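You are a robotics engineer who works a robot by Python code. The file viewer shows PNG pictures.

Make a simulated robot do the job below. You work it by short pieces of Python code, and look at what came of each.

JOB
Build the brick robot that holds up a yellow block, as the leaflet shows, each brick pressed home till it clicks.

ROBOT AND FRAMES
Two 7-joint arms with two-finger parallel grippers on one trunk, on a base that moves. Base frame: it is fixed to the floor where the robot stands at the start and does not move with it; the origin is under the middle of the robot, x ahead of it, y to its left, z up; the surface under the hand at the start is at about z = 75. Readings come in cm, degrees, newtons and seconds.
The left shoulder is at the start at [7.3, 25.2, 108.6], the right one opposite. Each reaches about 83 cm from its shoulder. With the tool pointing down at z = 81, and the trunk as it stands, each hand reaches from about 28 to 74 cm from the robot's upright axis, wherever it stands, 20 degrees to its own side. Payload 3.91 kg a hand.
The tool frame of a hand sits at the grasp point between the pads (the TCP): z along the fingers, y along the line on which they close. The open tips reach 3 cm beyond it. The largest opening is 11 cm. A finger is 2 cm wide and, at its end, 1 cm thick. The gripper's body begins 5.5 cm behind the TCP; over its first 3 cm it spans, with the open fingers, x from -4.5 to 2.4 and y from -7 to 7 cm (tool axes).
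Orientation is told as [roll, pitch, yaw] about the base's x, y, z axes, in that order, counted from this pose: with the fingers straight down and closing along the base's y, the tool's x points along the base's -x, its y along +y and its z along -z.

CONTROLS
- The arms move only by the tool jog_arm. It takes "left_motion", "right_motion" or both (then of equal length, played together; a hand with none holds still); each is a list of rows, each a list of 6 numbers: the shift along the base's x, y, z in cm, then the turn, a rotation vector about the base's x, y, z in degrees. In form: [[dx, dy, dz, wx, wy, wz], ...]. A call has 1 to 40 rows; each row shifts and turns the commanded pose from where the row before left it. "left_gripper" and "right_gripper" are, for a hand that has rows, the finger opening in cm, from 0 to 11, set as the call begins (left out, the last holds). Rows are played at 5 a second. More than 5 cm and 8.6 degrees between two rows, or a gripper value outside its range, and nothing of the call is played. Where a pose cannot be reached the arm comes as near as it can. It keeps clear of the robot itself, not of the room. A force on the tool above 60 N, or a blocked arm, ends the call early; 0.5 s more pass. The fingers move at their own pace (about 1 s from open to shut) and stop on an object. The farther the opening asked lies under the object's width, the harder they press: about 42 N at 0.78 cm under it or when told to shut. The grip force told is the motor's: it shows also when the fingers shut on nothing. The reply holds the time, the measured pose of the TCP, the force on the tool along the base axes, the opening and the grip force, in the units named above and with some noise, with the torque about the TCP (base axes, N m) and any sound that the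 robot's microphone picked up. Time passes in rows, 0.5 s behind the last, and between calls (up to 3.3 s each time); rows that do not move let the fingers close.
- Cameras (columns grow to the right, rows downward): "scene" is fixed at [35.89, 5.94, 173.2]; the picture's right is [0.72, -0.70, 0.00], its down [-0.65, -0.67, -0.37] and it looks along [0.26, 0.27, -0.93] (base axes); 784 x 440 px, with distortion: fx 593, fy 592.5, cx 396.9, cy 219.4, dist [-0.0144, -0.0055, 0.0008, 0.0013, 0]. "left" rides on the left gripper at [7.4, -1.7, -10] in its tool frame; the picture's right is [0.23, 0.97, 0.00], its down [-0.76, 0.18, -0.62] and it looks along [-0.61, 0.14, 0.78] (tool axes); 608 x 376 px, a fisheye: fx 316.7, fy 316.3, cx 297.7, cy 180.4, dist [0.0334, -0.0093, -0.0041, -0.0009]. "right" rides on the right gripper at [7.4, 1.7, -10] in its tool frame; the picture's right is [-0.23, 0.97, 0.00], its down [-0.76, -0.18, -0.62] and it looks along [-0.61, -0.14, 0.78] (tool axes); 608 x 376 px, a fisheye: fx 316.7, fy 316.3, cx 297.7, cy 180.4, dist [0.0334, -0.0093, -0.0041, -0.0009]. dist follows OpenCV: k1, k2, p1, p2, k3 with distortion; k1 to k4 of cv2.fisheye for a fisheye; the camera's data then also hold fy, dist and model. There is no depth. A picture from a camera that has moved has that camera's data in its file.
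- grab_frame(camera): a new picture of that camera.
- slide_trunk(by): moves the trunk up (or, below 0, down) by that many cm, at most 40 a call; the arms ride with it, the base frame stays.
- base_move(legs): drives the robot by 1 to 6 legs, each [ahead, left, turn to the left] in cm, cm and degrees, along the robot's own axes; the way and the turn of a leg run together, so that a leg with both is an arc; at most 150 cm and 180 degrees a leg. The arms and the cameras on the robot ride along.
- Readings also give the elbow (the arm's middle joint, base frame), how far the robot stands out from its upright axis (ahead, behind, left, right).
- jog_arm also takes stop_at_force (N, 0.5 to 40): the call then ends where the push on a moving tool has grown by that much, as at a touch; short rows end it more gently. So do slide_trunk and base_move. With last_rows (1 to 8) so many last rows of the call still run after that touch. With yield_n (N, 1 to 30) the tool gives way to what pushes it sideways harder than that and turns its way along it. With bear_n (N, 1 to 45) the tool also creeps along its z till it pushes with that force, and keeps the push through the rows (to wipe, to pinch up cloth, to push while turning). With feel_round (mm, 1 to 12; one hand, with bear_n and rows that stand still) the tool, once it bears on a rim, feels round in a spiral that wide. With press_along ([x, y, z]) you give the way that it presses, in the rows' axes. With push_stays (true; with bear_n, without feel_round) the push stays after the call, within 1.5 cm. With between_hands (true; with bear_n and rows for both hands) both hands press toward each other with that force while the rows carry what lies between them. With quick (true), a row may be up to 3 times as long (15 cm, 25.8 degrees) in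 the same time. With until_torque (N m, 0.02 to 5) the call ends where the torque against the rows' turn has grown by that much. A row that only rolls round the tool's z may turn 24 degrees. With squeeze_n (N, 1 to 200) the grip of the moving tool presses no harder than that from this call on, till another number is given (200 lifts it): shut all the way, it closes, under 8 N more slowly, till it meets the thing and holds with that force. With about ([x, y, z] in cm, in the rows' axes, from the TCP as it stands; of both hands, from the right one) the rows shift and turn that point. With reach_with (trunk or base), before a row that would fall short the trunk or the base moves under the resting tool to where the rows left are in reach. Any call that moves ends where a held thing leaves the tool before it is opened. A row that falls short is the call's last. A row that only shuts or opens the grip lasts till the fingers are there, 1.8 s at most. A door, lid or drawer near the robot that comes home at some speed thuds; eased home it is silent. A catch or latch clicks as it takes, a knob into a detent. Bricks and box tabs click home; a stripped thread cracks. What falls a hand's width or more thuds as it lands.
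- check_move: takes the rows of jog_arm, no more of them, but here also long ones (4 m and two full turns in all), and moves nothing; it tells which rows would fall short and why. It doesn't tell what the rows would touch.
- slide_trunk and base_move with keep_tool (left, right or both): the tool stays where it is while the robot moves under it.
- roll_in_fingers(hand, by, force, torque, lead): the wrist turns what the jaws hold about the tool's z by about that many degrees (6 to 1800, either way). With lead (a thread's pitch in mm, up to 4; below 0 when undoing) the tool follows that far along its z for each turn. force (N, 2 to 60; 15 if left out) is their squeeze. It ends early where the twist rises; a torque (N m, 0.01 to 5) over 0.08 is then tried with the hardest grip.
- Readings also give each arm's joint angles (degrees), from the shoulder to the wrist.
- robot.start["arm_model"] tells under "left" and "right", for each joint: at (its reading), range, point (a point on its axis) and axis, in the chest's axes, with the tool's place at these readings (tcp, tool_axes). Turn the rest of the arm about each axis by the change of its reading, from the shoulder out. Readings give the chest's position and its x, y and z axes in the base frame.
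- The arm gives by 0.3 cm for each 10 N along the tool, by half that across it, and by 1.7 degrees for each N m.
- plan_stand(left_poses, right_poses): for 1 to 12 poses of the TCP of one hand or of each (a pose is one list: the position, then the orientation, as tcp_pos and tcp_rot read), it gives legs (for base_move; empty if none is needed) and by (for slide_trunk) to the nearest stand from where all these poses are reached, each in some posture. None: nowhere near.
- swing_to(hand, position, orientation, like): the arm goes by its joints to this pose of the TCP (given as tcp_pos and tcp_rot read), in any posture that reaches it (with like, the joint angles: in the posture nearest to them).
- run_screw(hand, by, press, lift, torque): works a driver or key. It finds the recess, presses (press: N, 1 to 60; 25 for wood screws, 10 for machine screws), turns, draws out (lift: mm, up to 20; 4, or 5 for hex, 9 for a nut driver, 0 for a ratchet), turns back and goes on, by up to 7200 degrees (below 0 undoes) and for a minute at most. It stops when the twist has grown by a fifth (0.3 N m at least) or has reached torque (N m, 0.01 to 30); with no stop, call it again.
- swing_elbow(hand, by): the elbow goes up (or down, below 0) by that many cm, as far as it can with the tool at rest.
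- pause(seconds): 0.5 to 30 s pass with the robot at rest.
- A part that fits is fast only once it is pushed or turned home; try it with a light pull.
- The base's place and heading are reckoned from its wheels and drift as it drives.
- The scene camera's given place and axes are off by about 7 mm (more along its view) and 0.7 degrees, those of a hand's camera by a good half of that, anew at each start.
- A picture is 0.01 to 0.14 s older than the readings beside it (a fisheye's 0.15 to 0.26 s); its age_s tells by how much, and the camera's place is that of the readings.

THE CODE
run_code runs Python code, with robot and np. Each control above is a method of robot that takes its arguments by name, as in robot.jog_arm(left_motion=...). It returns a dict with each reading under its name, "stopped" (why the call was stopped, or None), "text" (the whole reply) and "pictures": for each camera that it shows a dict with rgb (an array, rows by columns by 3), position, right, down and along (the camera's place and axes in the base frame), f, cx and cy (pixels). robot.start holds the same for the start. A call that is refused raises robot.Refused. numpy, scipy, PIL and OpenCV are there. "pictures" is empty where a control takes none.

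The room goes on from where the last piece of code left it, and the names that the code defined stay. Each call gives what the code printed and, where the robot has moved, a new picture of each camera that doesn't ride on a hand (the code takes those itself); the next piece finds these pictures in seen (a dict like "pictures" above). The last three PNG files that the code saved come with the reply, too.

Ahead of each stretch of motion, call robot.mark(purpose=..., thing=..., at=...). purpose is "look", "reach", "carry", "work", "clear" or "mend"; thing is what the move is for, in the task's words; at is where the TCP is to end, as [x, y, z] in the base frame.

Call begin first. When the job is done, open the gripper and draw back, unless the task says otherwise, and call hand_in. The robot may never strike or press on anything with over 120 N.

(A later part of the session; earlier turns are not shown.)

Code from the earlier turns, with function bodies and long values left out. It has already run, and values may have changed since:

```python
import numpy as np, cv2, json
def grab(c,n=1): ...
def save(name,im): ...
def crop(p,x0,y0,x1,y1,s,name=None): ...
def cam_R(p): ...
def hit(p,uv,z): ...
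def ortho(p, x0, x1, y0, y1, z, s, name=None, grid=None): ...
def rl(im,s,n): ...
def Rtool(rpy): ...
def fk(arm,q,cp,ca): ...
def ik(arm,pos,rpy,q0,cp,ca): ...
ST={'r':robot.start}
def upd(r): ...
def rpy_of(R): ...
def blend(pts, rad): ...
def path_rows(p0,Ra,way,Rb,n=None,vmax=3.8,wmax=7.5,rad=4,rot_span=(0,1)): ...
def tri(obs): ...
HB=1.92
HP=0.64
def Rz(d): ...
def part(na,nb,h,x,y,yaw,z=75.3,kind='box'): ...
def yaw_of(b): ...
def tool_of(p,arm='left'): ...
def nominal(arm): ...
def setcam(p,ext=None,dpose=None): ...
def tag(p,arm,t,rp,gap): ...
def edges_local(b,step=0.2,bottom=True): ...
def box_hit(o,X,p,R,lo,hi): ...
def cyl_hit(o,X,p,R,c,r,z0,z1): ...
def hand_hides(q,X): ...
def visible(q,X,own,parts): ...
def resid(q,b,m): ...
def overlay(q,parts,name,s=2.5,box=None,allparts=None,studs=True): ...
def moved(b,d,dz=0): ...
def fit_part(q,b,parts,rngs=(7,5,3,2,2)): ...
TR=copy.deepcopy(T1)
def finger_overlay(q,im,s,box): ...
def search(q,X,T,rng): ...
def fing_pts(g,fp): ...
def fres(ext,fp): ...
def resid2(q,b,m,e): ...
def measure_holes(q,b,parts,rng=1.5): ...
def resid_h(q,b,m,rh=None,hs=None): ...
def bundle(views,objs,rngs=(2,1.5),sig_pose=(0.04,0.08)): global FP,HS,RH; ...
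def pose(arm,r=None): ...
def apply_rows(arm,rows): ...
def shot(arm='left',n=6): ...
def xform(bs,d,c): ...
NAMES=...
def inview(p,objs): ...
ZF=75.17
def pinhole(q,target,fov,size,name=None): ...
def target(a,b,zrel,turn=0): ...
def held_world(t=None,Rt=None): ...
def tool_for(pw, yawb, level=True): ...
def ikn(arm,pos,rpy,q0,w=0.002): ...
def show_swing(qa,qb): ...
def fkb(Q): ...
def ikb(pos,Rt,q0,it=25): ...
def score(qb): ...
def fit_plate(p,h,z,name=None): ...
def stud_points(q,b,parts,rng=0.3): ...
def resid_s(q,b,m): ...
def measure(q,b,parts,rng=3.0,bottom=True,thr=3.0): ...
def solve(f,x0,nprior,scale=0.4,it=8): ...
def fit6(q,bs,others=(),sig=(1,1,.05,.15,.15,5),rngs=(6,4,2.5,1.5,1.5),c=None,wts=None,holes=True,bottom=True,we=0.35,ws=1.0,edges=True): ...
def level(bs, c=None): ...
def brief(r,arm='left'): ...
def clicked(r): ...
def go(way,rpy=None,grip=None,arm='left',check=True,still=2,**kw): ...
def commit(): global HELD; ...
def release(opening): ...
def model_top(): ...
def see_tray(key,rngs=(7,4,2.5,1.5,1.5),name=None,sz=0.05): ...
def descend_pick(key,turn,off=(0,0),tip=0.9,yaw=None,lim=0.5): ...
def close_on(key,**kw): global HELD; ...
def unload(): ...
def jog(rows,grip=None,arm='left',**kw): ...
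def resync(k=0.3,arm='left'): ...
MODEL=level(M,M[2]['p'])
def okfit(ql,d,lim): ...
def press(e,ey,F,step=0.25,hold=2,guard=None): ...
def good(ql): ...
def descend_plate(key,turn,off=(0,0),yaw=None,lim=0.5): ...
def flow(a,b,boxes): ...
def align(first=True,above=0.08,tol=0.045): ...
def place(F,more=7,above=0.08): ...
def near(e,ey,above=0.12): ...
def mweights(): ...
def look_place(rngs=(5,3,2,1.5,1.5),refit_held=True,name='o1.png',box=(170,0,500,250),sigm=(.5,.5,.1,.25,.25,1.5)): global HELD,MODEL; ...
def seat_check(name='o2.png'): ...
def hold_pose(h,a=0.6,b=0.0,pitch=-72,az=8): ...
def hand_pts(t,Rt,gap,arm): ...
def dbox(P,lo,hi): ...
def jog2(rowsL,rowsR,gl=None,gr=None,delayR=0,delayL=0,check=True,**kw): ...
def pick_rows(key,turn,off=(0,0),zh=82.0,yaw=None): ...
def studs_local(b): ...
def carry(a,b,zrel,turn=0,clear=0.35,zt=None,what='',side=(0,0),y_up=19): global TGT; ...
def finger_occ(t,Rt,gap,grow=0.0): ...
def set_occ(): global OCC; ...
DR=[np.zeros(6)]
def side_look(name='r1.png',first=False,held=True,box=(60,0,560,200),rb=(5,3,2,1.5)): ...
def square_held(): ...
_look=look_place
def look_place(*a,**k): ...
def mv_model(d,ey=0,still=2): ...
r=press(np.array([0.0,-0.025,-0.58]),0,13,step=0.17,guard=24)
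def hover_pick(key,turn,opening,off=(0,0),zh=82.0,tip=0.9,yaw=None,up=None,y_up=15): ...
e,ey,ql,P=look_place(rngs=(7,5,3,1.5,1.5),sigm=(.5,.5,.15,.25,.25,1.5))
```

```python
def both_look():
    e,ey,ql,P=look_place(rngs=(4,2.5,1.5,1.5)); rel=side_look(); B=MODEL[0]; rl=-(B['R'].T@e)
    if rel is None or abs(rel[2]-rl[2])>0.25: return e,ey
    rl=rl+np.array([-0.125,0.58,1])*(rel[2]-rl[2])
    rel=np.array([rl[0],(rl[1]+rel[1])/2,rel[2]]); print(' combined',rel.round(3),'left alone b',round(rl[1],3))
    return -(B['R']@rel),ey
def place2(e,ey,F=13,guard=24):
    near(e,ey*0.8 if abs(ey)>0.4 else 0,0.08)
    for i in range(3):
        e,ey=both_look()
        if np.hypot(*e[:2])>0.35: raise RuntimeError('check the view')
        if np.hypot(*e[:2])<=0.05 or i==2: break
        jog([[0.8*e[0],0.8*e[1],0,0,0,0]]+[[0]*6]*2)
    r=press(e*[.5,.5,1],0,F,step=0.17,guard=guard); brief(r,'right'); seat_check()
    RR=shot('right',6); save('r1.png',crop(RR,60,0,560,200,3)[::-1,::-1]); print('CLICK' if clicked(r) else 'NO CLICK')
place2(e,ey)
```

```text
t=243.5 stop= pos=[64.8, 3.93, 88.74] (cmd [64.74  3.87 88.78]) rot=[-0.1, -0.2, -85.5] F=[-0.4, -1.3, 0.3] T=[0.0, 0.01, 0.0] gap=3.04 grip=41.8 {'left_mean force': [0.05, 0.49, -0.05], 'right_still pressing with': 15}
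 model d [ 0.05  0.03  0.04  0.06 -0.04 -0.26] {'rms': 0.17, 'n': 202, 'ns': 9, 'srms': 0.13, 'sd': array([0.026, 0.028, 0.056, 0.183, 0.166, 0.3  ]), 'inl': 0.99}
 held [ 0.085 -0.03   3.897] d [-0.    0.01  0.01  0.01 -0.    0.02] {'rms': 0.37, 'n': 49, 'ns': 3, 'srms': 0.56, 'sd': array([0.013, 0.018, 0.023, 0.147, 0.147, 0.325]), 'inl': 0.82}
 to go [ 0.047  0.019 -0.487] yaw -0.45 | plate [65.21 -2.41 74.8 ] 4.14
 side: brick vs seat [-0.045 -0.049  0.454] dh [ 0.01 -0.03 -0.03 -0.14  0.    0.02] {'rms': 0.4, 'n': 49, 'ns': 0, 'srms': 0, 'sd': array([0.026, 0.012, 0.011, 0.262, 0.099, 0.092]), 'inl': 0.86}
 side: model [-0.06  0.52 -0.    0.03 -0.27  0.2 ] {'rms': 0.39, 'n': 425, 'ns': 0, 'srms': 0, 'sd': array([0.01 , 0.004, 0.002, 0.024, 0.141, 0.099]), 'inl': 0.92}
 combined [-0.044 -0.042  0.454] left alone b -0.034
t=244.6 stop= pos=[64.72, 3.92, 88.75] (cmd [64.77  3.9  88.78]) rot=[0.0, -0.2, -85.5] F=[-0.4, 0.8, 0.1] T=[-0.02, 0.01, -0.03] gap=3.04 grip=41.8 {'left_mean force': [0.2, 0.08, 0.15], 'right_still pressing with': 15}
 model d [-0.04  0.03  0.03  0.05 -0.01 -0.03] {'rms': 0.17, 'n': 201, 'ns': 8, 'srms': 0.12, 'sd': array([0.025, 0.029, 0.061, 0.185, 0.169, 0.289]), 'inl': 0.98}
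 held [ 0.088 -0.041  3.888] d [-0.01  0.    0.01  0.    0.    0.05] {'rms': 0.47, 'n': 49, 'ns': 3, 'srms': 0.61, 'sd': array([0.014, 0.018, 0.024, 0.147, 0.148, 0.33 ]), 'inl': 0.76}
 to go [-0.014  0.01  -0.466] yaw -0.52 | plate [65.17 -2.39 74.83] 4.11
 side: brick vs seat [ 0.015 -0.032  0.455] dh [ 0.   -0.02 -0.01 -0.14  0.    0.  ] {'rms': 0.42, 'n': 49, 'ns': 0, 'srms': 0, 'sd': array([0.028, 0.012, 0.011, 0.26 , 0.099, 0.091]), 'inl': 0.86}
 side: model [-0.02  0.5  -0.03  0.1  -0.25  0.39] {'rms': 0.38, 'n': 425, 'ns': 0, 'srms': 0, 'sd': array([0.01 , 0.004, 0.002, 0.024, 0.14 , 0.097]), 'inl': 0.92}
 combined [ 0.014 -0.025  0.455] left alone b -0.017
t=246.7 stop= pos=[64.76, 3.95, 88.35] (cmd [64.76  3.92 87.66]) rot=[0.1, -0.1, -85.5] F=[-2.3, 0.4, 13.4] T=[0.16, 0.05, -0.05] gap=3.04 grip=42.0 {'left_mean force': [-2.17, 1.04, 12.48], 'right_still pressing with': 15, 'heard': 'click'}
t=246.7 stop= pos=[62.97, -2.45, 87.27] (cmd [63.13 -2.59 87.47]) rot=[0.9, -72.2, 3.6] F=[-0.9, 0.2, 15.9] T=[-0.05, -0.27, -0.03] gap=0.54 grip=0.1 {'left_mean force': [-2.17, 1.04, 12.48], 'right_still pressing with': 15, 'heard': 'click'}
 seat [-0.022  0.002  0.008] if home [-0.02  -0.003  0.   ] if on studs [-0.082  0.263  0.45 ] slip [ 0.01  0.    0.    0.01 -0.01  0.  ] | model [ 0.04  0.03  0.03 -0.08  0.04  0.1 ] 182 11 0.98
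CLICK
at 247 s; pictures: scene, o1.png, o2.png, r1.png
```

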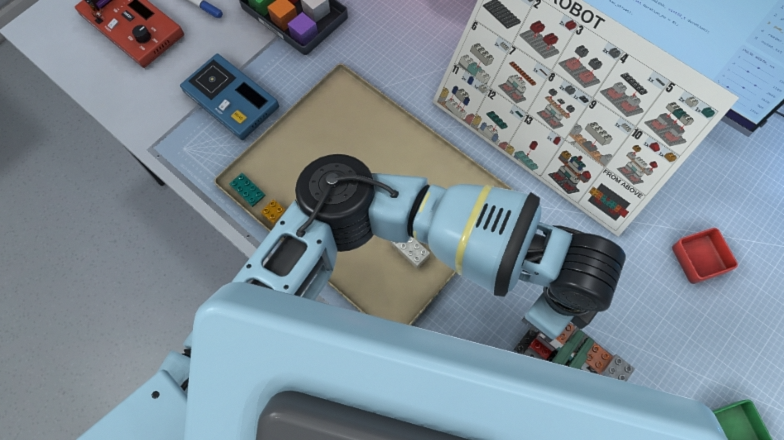

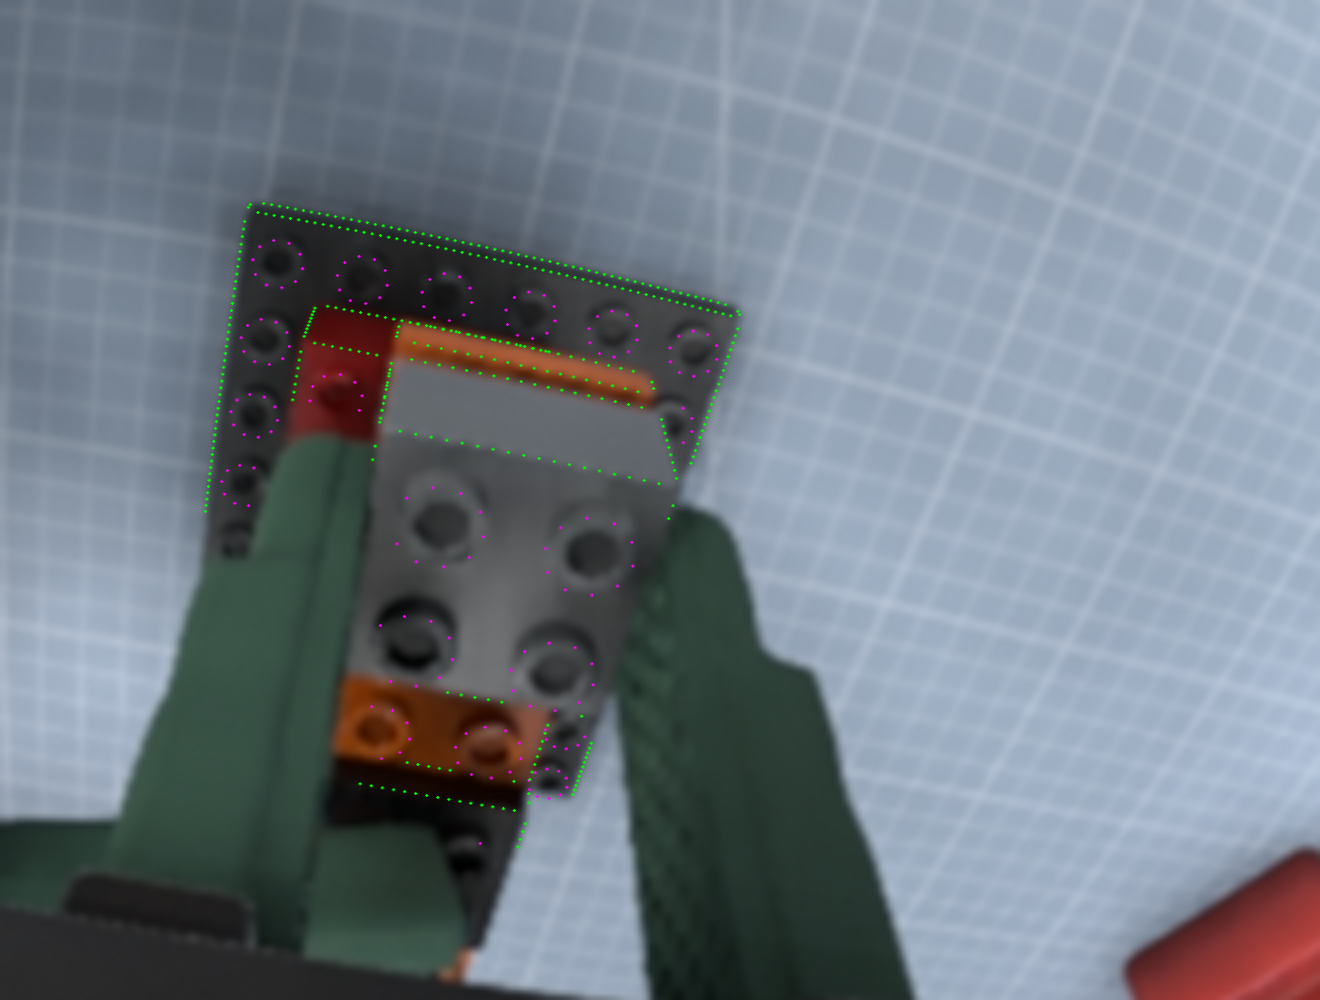

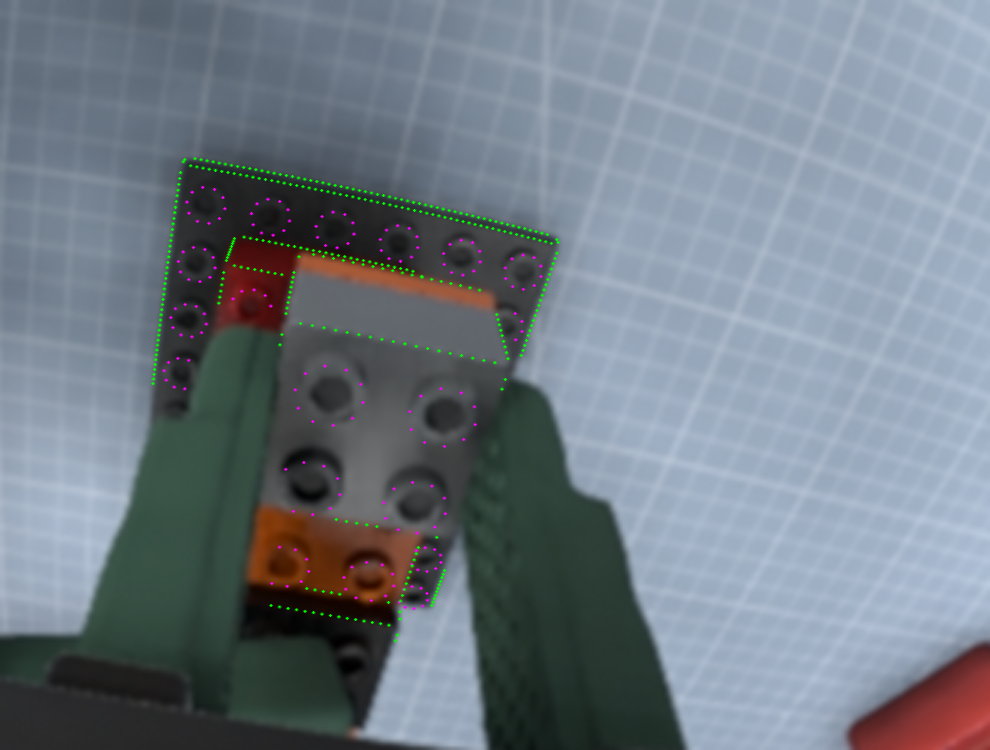

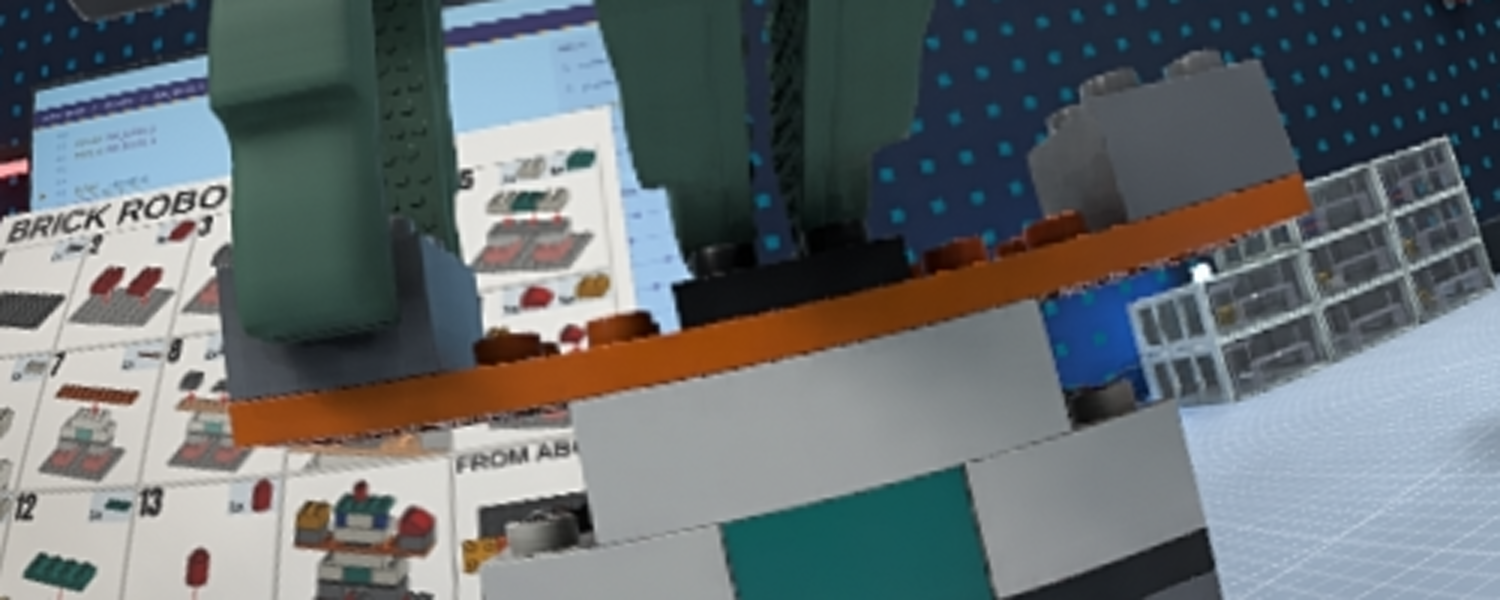

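```python
unload(); release(4.3)
resync(1.0,'right'); p,R=pose('right'); tH,rpyH=hold_pose(11.52,a=0.8,pitch=-71,az=0); print(tH)
back=MODEL[0]['R']@[-7.3,0,0]
rowsR=path_rows(p,R,[p+[0,0,2.6],tH+back+[0,0,1.2]],Rtool(rpyH),rad=1.2,vmax=1.6,rot_span=(.3,1))
rowsL,c=pick_rows('w24a',-90)
robot.mark(purpose='reach',thing='white 2x4 brick (left hand); right hand draws back from the neck',at=[round(c[0],1),round(c[1],1),79.1])
r=jog2(rowsL,rowsR,delayR=3); resync(); resync(1.0,'right'); print(r['right_joint angles'],r['right_elbow'])
RR=shot('right',12); RRl=RR; save('r1.png',crop(RR,0,0,608,260,2.5)[::-1,::-1])
pinhole(setcam(RR),[93,17,83],36,(1400,1000),'lf.png')
descend_pick('w24a',-90)
close_on('w24a')
save('r1.png',crop(RR,0,0,608,260,2.5)[::-1,::-1]); pinhole(setcam(RR),[93,17,83],36,(1400,1000),'lf.png');
```

```text
t=247.3 stop= pos=[64.75, 3.94, 88.36] (cmd [64.76  3.92 88.35]) rot=[0.1, 0.0, -85.5] F=[0.4, -1.4, 0.7] T=[0.07, -0.08, -0.01] gap=3.04 grip=41.2 {'right_still pressing with': 15}
t=248.0 stop= pos=[64.73, 3.93, 88.37] (cmd [64.76  3.92 88.35]) rot=[-0.1, 0.5, -85.5] F=[-0.5, 0.2, 0.1] T=[0.03, 0.03, 0.01] gap=4.31 grip=0.1 {'left_mean force': [-0.18, -0.09, 0.08], 'right_still pressing with': 15}
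[63.31786435 -2.51823532 89.42105826]
t=251.4 stop= pos=[60.32, 27.34, 81.9] (cmd [60.2  27.46 82.  ]) rot=[-0.1, 0.2, -88.9] F=[-0.4, -0.2, 0.6] T=[0.03, 0.02, 0.0] gap=4.31 grip=0.0 {'left_mean force': [0.1, -0.38, -0.22]}
t=251.4 stop= pos=[56.18, -3.12, 89.96] (cmd [56.04 -3.04 90.62]) rot=[-0.2, -69.8, 4.3] F=[0.4, -0.3, -0.2] T=[-0.04, 0.0, 0.0] gap=0.55 grip=0.0 {'left_mean force': [0.1, -0.38, -0.22]}
[140.8, -4.9, -127.4, 130.1, -148.9, 101.3, -36.7] [50.95, -23.06, 117.25]
 see w24a [60.24 27.51 75.26] 0.4 d [ 0.04  0.05  0.09 -0.    0.   -0.41] {'rms': 0.29, 'n': 103, 'ns': 8, 'srms': 0.52, 'sd': array([0.009, 0.017, 0.037, 0.05 , 0.05 , 0.199]), 'inl': 0.93}
t=253.2 stop= pos=[60.28, 27.6, 79.15] (cmd [60.24 27.51 79.16]) rot=[0.0, 0.3, -89.4] F=[0.1, 0.8, 0.4] T=[-0.01, -0.01, 0.0] gap=4.31 grip=0.0 
 see w24a [60.3  27.46 75.32] 0.5 d [ 0.06 -0.05  0.06 -0.   -0.    0.09] {'rms': 0.3, 'n': 101, 'ns': 8, 'srms': 0.2, 'sd': array([0.008, 0.019, 0.034, 0.05 , 0.05 , 0.161]), 'inl': 0.93}
t=254.0 stop= pos=[60.29, 27.6, 79.15] (cmd [60.24 27.51 79.16]) rot=[0.0, 0.2, -89.4] F=[0.3, -0.2, -0.4] T=[0.0, 0.04, -0.05] gap=3.03 grip=42.0 {'left_mean force': [0.35, 0.28, 0.05]}
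 held [-0.098 -0.022  3.82 ] d [-0.02 -0.04  0.02 -0.06 -0.08  0.01] {'rms': 0.26, 'n': 61, 'ns': 6, 'srms': 0.24, 'sd': array([0.015, 0.027, 0.039, 0.255, 0.275, 0.205]), 'inl': 0.99}
at 254 s; pictures: scene, o2.png, r1.png, lf.png
```

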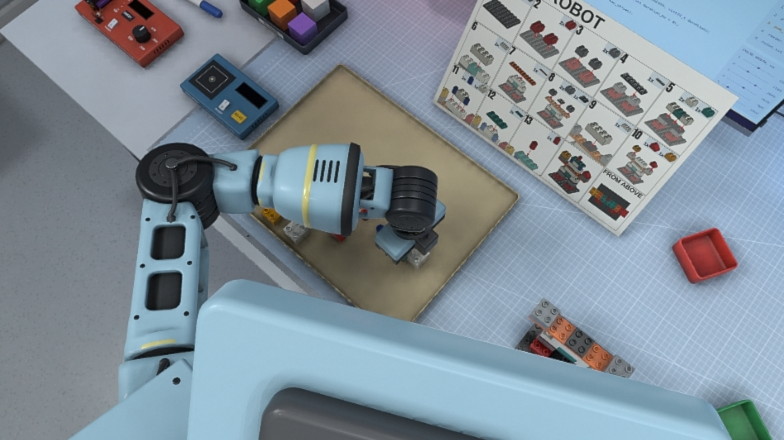

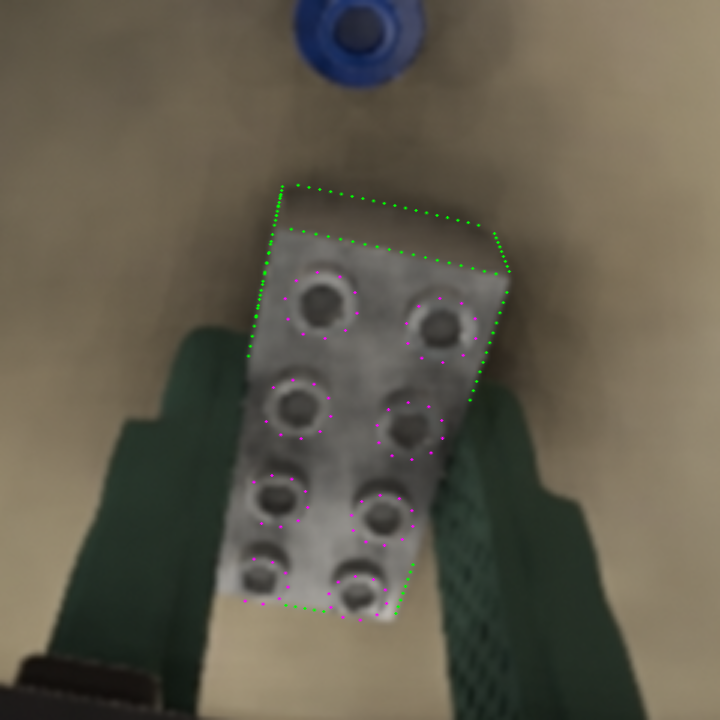

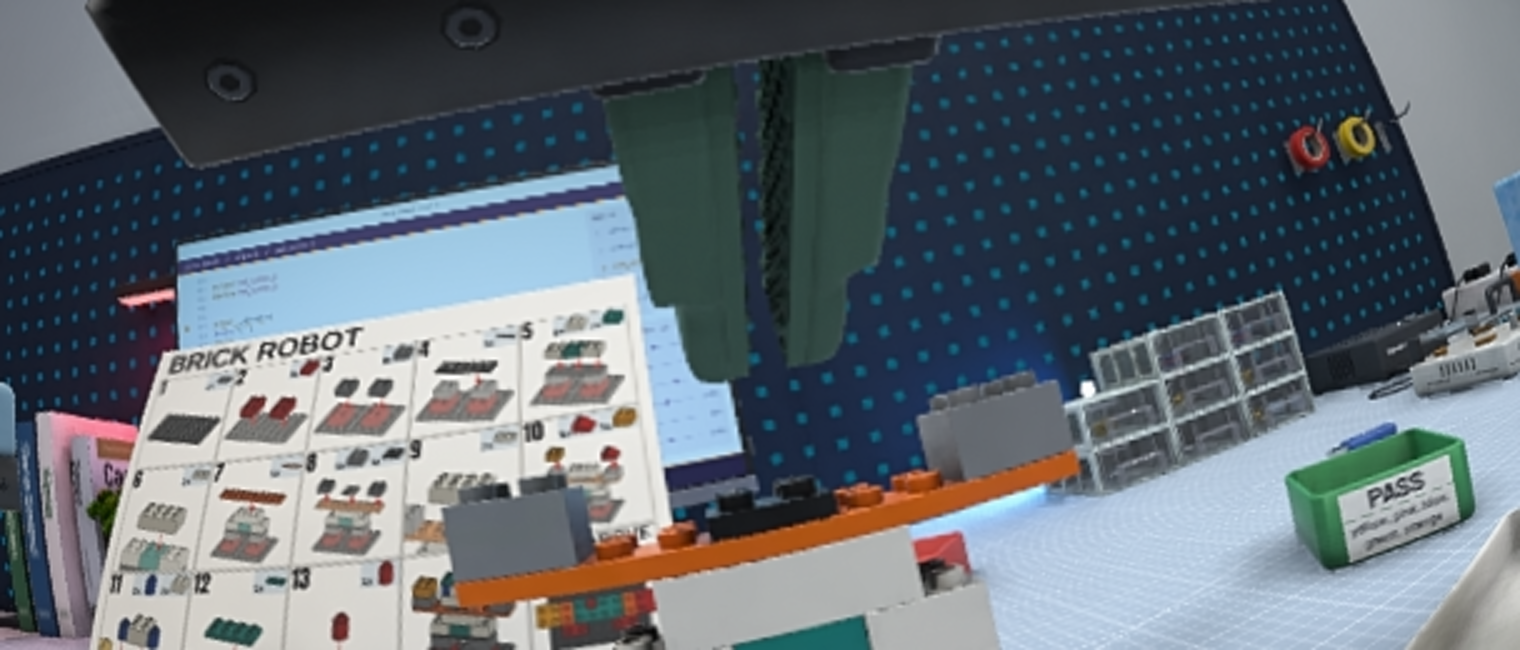

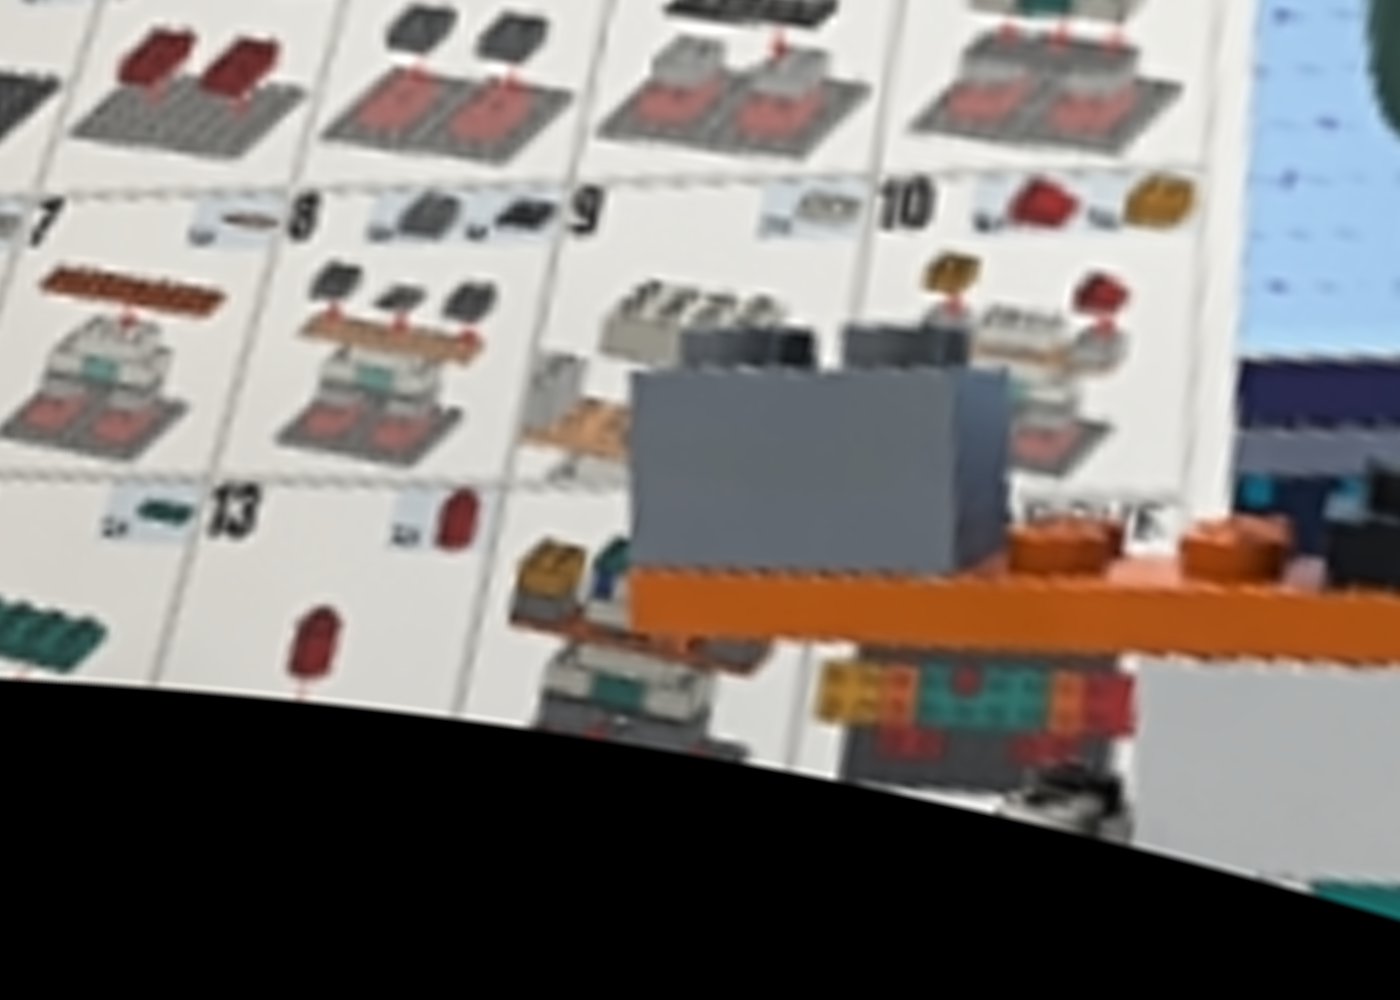

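```python
set_occ(); square_held()
carry(0,0,4*HB+3*HP,0,what=', jaw of the head'); resync()
ok=place(14)
RR=shot('right',6); save('r1.png',crop(RR,130,0,480,160,4)[::-1,::-1])
```

```text
t=257.3 stop= pos=[65.27, -2.22, 89.68] (cmd [65.18 -2.29 89.67]) rot=[0.2, 0.1, -85.8] F=[0.3, -0.4, -0.4] T=[0.01, -0.02, -0.01] gap=3.03 grip=42.1 {'left_mean force': [0.43, 0.13, -0.01]}
 model d [-0.01 -0.01  0.02  0.03  0.03  0.26] {'rms': 0.23, 'n': 245, 'ns': 15, 'srms': 0.56, 'sd': array([0.019, 0.016, 0.039, 0.163, 0.14 , 0.241]), 'inl': 0.96}
 held [-0.081 -0.038  3.818] d [-0.02  0.02  0.   -0.03  0.    0.17] {'rms': 0.39, 'n': 65, 'ns': 6, 'srms': 0.3, 'sd': array([0.011, 0.014, 0.021, 0.14 , 0.146, 0.179]), 'inl': 0.88}
 to go [-0.023 -0.051 -0.772] yaw 0.06 | plate [65.16 -2.4  74.84] 4.37
t=258.2 stop= pos=[65.21, -2.23, 89.45] (cmd [65.19 -2.31 89.42]) rot=[-0.1, 0.0, -85.8] F=[0.3, 0.0, 0.5] T=[0.01, -0.01, -0.02] gap=3.03 grip=41.7 {'left_mean force': [0.22, 0.33, -0.22]}
 model d [ 0.06 -0.01  0.    0.11 -0.14 -0.01] {'rms': 0.2, 'n': 248, 'ns': 11, 'srms': 0.45, 'sd': array([0.021, 0.016, 0.037, 0.165, 0.147, 0.264]), 'inl': 0.97}
 held [-0.08  -0.037  3.817] d [ 0.    0.    0.   -0.03 -0.02  0.1 ] {'rms': 0.3, 'n': 68, 'ns': 6, 'srms': 0.29, 'sd': array([0.011, 0.014, 0.021, 0.141, 0.145, 0.183]), 'inl': 0.94}
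 to go [ 0.058 -0.017 -0.512] yaw 0.12 | plate [65.22 -2.41 74.85] 4.36
t=258.9 stop= pos=[65.21, -2.22, 89.46] (cmd [65.23 -2.33 89.42]) rot=[-0.1, 0.0, -85.8] F=[0.2, 0.5, -0.3] T=[0.0, 0.01, -0.01] gap=3.03 grip=42.2 {'left_mean force': [0.16, -0.14, 0.16]}
 model d [ 0.04 -0.01 -0.01  0.15 -0.14 -0.06] {'rms': 0.21, 'n': 249, 'ns': 12, 'srms': 0.41, 'sd': array([0.02 , 0.016, 0.036, 0.157, 0.141, 0.245]), 'inl': 0.97}
 held [-0.08  -0.038  3.816] d [-0.    0.    0.   -0.03 -0.02  0.09] {'rms': 0.3, 'n': 68, 'ns': 6, 'srms': 0.25, 'sd': array([0.011, 0.014, 0.021, 0.141, 0.145, 0.188]), 'inl': 0.94}
 to go [ 0.048 -0.018 -0.526] yaw 0.07 | plate [65.25 -2.43 74.84] 4.3
t=259.6 stop= pos=[65.27, -2.33, 89.46] (cmd [65.27 -2.34 89.42]) rot=[-0.1, 0.0, -85.8] F=[-0.7, -0.9, -0.4] T=[0.0, 0.01, 0.01] gap=3.03 grip=42.3 {'left_mean force': [-0.24, -0.01, -0.11]}
 model d [-0.04  0.04  0.    0.15 -0.16  0.05] {'rms': 0.25, 'n': 203, 'ns': 14, 'srms': 0.6, 'sd': array([0.022, 0.015, 0.036, 0.159, 0.149, 0.271]), 'inl': 0.97}
 held [-0.08  -0.038  3.816] d [ 0.   -0.    0.   -0.03  0.    0.15] {'rms': 0.35, 'n': 67, 'ns': 6, 'srms': 0.28, 'sd': array([0.01 , 0.014, 0.021, 0.141, 0.146, 0.177]), 'inl': 0.91}
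 to go [-0.03   0.04  -0.524] yaw 0.06 | plate [65.21 -2.39 74.84] 4.34
t=261.4 stop= pos=[65.29, -2.37, 89.33] (cmd [65.26 -2.32 88.18]) rot=[0.0, 0.1, -85.7] F=[-1.1, 1.8, 20.7] T=[0.29, 0.02, 0.05] gap=3.03 grip=42.1 {'left_mean force': [-0.77, 1.59, 21.58]}
 seat [ 0.04  -0.061  0.472] if home [ 0.102 -0.349  0.   ] if on studs [ 0.043 -0.075  0.45 ] slip [ 0.   -0.01 -0.   -0.08  0.01  0.08] | model [ 0.   -0.01 -0.04  0.11  0.07  0.1 ] 241 13 0.97
t=262.5 stop= pos=[65.2, -2.41, 89.41] (cmd [65.21 -2.25 89.27]) rot=[-0.1, -0.2, -85.8] F=[1.5, -0.4, 2.6] T=[0.01, -0.05, -0.03] gap=3.03 grip=41.7 {'left_mean force': [0.23, 0.02, 1.69]}
 model d [ 0.03  0.14  0.01  0.16 -0.17  0.04] {'rms': 0.18, 'n': 236, 'ns': 13, 'srms': 0.54, 'sd': array([0.02 , 0.016, 0.058, 0.168, 0.148, 0.245]), 'inl': 0.98}
 held [-0.083 -0.034  3.819] d [ 0.   -0.   -0.   -0.03 -0.01  0.12] {'rms': 0.32, 'n': 67, 'ns': 6, 'srms': 0.33, 'sd': array([0.01 , 0.014, 0.021, 0.141, 0.146, 0.178]), 'inl': 0.91}
 to go [ 0.058  0.089 -0.365] yaw 0.13 | plate [65.24 -2.25 74.84] 4.39
t=263.2 stop= pos=[65.14, -2.22, 89.34] (cmd [65.26 -2.18 89.27]) rot=[-0.3, -0.1, -85.8] F=[-0.6, 0.0, 0.4] T=[0.01, 0.01, -0.02] gap=3.03 grip=42.1 {'left_mean force': [-0.16, -0.31, 1.4]}
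 model d [ 0.01 -0.07  0.    0.1  -0.25 -0.22] {'rms': 0.18, 'n': 230, 'ns': 12, 'srms': 0.46, 'sd': array([0.018, 0.016, 0.055, 0.166, 0.136, 0.219]), 'inl': 0.98}
 held [-0.083 -0.036  3.82 ] d [-0.    0.   -0.   -0.03 -0.01  0.11] {'rms': 0.29, 'n': 67, 'ns': 6, 'srms': 0.31, 'sd': array([0.011, 0.014, 0.021, 0.141, 0.146, 0.181]), 'inl': 0.92}
 to go [ 0.02  -0.049 -0.363] yaw -0.08 | plate [65.25 -2.32 74.85] 4.17
t=263.9 stop= pos=[65.16, -2.22, 89.34] (cmd [65.27 -2.22 89.27]) rot=[-0.3, -0.1, -85.8] F=[-0.4, 1.1, 0.9] T=[0.0, 0.07, 0.0] gap=3.03 grip=41.5 {'left_mean force': [-0.54, -0.48, 0.95]}
 model d [ 0.02 -0.03  0.    0.09 -0.24  0.01] {'rms': 0.17, 'n': 230, 'ns': 11, 'srms': 0.48, 'sd': array([0.018, 0.016, 0.054, 0.165, 0.136, 0.223]), 'inl': 0.98}
 held [-0.082 -0.039  3.818] d [-0.    0.    0.   -0.02 -0.02  0.09] {'rms': 0.3, 'n': 68, 'ns': 6, 'srms': 0.27, 'sd': array([0.011, 0.014, 0.021, 0.141, 0.145, 0.183]), 'inl': 0.95}
 to go [ 0.024 -0.045 -0.361] yaw -0.05 | plate [65.26 -2.35 74.85] 4.18
t=265.7 stop= pos=[65.17, -2.28, 89.0] (cmd [65.28 -2.24 88.19]) rot=[-0.1, -0.1, -85.8] F=[-2.7, 0.2, 16.2] T=[0.1, 0.09, 0.01] gap=3.03 grip=41.4 {'left_mean force': [-1.95, 1.25, 14.86], 'heard': 'click'}
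 seat [ 0.002  0.033 -0.024] if home [-0.001  0.047  0.   ] if on studs [-0.059  0.324  0.45 ] slip [ 0.   -0.01 -0.   -0.09 -0.01  0.09] | model [-0.13 -0.06  0.11  0.12 -0.05  0.13] 218 12 0.98
CLICK
at 266 s; pictures: scene, o1.png, o2.png, r1.png
```

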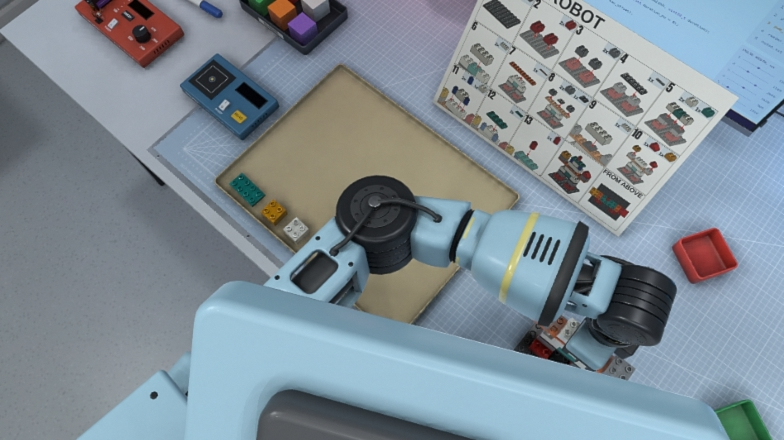

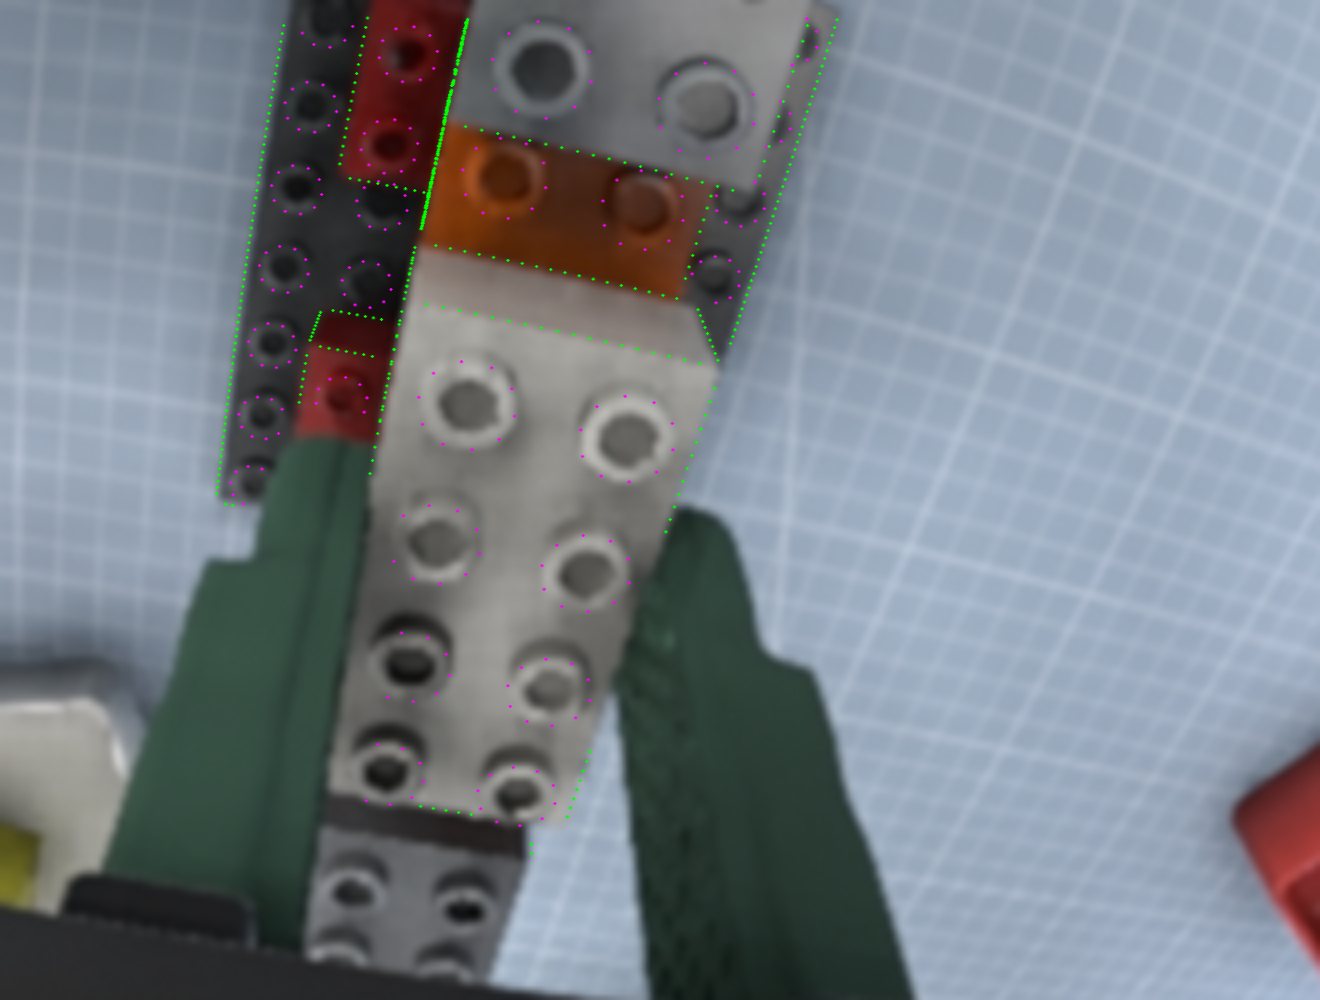

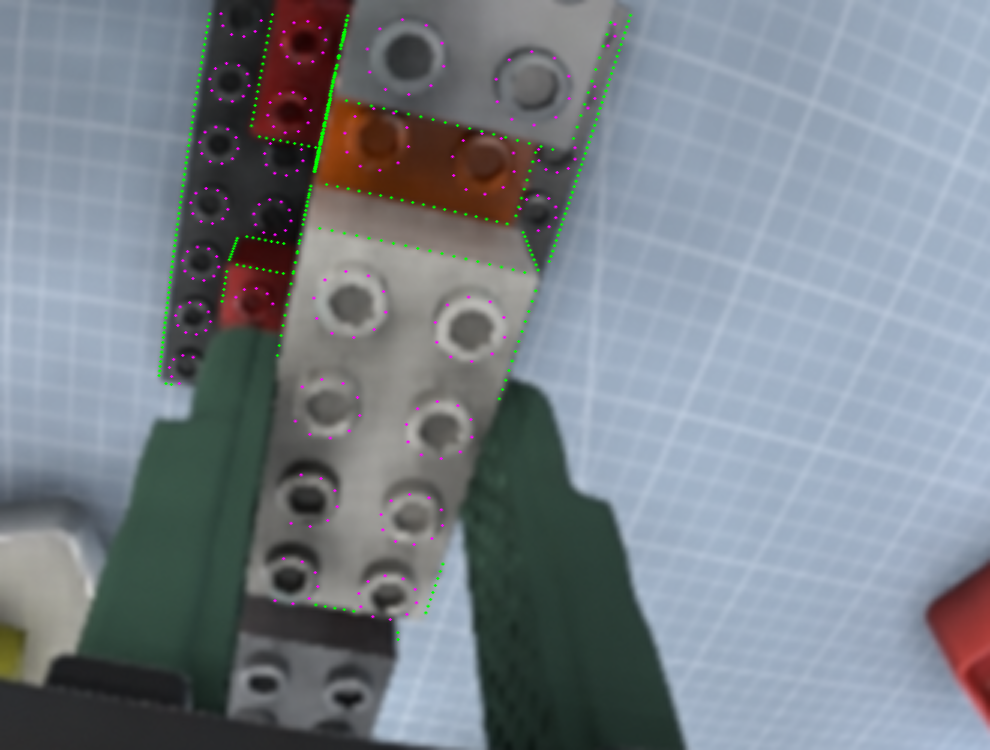

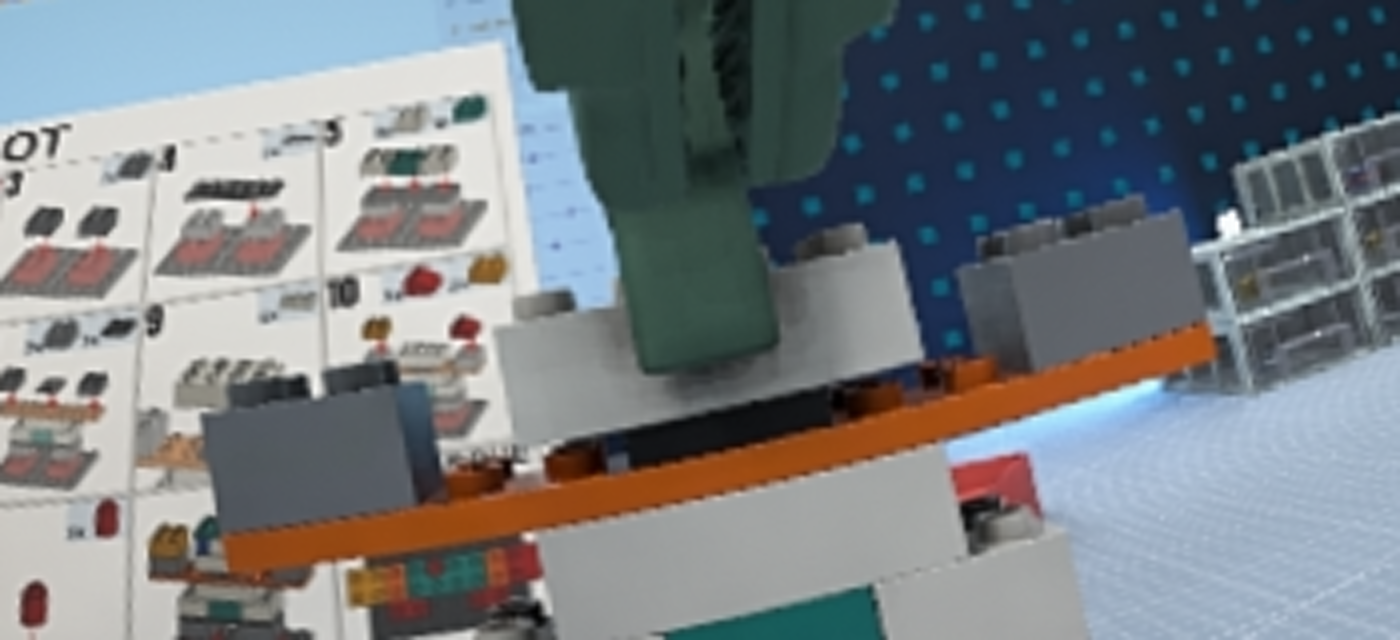

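```python
import inspect
for k,b in TR.items(): print(k,{kk:(np.round(v,2).tolist() if isinstance(v,np.ndarray) and v.ndim==1 else v) for kk,v in b.items() if kk!='R'},round(yaw_of(b),1))
B=MODEL[0]
for b in MODEL: print(b.get('key'),(B['R'].T@(b['p']-B['p'])).round(2),b['h'],{k:v for k,v in b.items() if k in('nx','ny','kind','n')})
print(B['p'],yaw_of(B),HELD['p'],TGT,NAMES,DR)
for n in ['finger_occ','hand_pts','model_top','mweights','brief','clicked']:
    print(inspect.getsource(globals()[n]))
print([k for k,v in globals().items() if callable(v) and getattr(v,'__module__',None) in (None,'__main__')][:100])
import os; print(os.listdir('.'))
```

```text
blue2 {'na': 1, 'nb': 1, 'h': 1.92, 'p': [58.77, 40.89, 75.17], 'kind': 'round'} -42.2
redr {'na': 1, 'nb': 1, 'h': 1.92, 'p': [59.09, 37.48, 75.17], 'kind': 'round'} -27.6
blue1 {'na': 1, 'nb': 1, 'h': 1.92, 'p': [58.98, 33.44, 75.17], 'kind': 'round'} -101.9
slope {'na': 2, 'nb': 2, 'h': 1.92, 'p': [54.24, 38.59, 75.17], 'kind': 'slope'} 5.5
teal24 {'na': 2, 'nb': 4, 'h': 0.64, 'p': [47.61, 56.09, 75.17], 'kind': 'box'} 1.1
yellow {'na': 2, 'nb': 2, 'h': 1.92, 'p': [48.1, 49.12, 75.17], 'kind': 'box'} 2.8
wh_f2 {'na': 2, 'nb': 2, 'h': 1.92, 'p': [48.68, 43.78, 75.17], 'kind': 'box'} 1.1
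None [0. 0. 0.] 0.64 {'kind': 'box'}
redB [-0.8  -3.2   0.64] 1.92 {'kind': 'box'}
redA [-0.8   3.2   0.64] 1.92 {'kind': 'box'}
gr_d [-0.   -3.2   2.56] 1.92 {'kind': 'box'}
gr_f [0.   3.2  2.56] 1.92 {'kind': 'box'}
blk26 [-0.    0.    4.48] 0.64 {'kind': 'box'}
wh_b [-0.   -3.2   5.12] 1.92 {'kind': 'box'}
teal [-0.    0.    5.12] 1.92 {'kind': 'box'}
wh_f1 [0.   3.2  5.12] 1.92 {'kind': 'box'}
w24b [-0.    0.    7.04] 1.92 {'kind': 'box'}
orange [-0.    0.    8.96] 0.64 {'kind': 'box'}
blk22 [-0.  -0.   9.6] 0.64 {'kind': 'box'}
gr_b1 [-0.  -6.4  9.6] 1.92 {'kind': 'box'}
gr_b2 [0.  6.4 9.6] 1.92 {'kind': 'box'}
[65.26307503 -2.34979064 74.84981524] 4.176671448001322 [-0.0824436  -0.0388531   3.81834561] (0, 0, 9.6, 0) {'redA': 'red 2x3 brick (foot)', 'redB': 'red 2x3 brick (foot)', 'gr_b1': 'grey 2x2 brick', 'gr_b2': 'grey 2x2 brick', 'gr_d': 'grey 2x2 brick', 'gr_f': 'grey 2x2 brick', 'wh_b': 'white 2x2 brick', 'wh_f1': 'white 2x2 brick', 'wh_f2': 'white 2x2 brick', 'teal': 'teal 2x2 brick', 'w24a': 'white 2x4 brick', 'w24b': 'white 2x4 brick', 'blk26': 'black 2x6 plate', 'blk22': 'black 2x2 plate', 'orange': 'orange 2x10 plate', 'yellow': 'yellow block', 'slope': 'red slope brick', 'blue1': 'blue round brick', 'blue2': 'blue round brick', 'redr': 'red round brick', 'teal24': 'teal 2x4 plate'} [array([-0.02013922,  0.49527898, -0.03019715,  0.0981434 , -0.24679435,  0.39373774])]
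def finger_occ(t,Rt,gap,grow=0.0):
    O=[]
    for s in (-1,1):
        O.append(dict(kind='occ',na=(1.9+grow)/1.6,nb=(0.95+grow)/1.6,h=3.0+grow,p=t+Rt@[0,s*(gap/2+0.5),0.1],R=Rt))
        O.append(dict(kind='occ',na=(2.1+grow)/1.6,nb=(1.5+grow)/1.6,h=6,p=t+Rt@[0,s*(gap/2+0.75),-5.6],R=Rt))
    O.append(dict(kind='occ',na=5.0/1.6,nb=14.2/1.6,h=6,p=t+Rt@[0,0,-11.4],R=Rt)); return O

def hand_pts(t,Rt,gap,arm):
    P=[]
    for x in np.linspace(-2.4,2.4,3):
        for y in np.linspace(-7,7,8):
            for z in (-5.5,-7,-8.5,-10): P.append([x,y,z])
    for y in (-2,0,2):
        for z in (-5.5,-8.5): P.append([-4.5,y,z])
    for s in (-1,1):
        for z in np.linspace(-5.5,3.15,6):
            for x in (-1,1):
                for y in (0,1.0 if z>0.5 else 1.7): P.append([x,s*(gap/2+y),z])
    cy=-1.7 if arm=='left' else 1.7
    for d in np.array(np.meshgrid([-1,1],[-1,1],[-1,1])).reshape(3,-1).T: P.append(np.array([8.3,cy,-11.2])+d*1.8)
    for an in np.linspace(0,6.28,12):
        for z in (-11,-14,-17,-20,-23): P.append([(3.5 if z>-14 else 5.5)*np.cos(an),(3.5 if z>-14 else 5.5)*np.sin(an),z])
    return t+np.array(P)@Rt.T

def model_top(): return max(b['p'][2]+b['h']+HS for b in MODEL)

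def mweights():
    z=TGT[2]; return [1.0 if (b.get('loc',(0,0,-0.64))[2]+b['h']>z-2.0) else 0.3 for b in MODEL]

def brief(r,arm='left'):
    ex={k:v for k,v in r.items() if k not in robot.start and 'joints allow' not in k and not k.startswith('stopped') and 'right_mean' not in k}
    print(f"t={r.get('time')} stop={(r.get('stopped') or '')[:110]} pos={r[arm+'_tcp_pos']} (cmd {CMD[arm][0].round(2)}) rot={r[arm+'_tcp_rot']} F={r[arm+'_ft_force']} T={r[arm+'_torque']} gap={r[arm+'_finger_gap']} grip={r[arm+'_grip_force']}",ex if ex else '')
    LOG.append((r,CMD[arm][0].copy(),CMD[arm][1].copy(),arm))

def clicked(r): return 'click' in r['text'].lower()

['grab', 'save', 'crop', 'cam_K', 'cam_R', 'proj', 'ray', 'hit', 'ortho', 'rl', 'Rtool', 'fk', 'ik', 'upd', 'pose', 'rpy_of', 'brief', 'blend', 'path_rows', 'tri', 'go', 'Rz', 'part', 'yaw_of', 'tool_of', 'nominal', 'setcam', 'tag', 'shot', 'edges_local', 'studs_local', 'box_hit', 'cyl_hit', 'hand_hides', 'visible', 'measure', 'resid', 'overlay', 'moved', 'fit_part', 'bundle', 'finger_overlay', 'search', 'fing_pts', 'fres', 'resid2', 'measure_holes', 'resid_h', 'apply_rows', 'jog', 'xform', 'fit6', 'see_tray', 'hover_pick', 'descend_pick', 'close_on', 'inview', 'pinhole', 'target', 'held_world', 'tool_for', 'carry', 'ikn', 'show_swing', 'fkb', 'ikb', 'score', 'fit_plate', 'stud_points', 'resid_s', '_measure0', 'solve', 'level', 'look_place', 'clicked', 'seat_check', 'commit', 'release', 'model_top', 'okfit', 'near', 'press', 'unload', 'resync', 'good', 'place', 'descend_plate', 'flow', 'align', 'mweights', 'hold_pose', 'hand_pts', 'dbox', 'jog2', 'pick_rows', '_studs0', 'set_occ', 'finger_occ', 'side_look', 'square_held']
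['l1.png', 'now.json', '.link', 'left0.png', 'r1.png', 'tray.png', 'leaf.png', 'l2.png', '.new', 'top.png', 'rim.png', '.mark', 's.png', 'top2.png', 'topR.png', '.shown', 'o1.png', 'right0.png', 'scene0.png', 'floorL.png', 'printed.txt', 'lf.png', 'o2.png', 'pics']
at 266 s; pictures: none, as the robot has not moved
```

View /tmp/leaf.png

```text
The path /tmp/leaf.png does not exist. Please provide a valid path.
```

```python
from PIL import Image
print(os.getcwd(), os.listdir('pics')[:50])
for f in ['leaf.png','lf.png','l1.png','l2.png']:
    print(f, Image.open(f).size)
Image.open('leaf.png').save('v1.png'); Image.open('lf.png').save('v2.png')
S=grab('scene',4); save('v3.png',crop(S,0,0,784,440,2))
```

```text
/workdir/runs/start0 ['813_left.json', '986_left.png', '753_left.json', '784_left.json', '1113_right.json', '001_scene.png', '1095_right.json', '1108_right.json', '312_left.png', '273_left.json', '1212_left.png', '544_left.json', '507_left.png', '1044_right.json', '266_left.png', '687_left.png', '609_left.json', '265_left.png', '374_scene.json', '573_right.png', '371_left.png', '162_left.png', '1033_scene.json', '493_left.png', '946_scene.json', '636_left.json', '1132_right.json', '1087_scene.json', '802_left.png', '123_left.png', '885_scene.json', '567_left.json', '664_left.png', '571_right.json', '591_left.json', '233_left.json', '905_left.png', '610_left.json', '168_left.png', '266_left.json', '015_scene.json', '885_scene.png', '054_left.png', '555_right.png', '972_left.json', '328_left.png', '987_left.png', '690_left.json', '1023_left.json', '1162_left.json']
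leaf.png (1760, 1200)
lf.png (1400, 1000)
l1.png (1190, 1120)
l2.png (1700, 620)
at 266 s; pictures: v1.png, v2.png, v3.png
```

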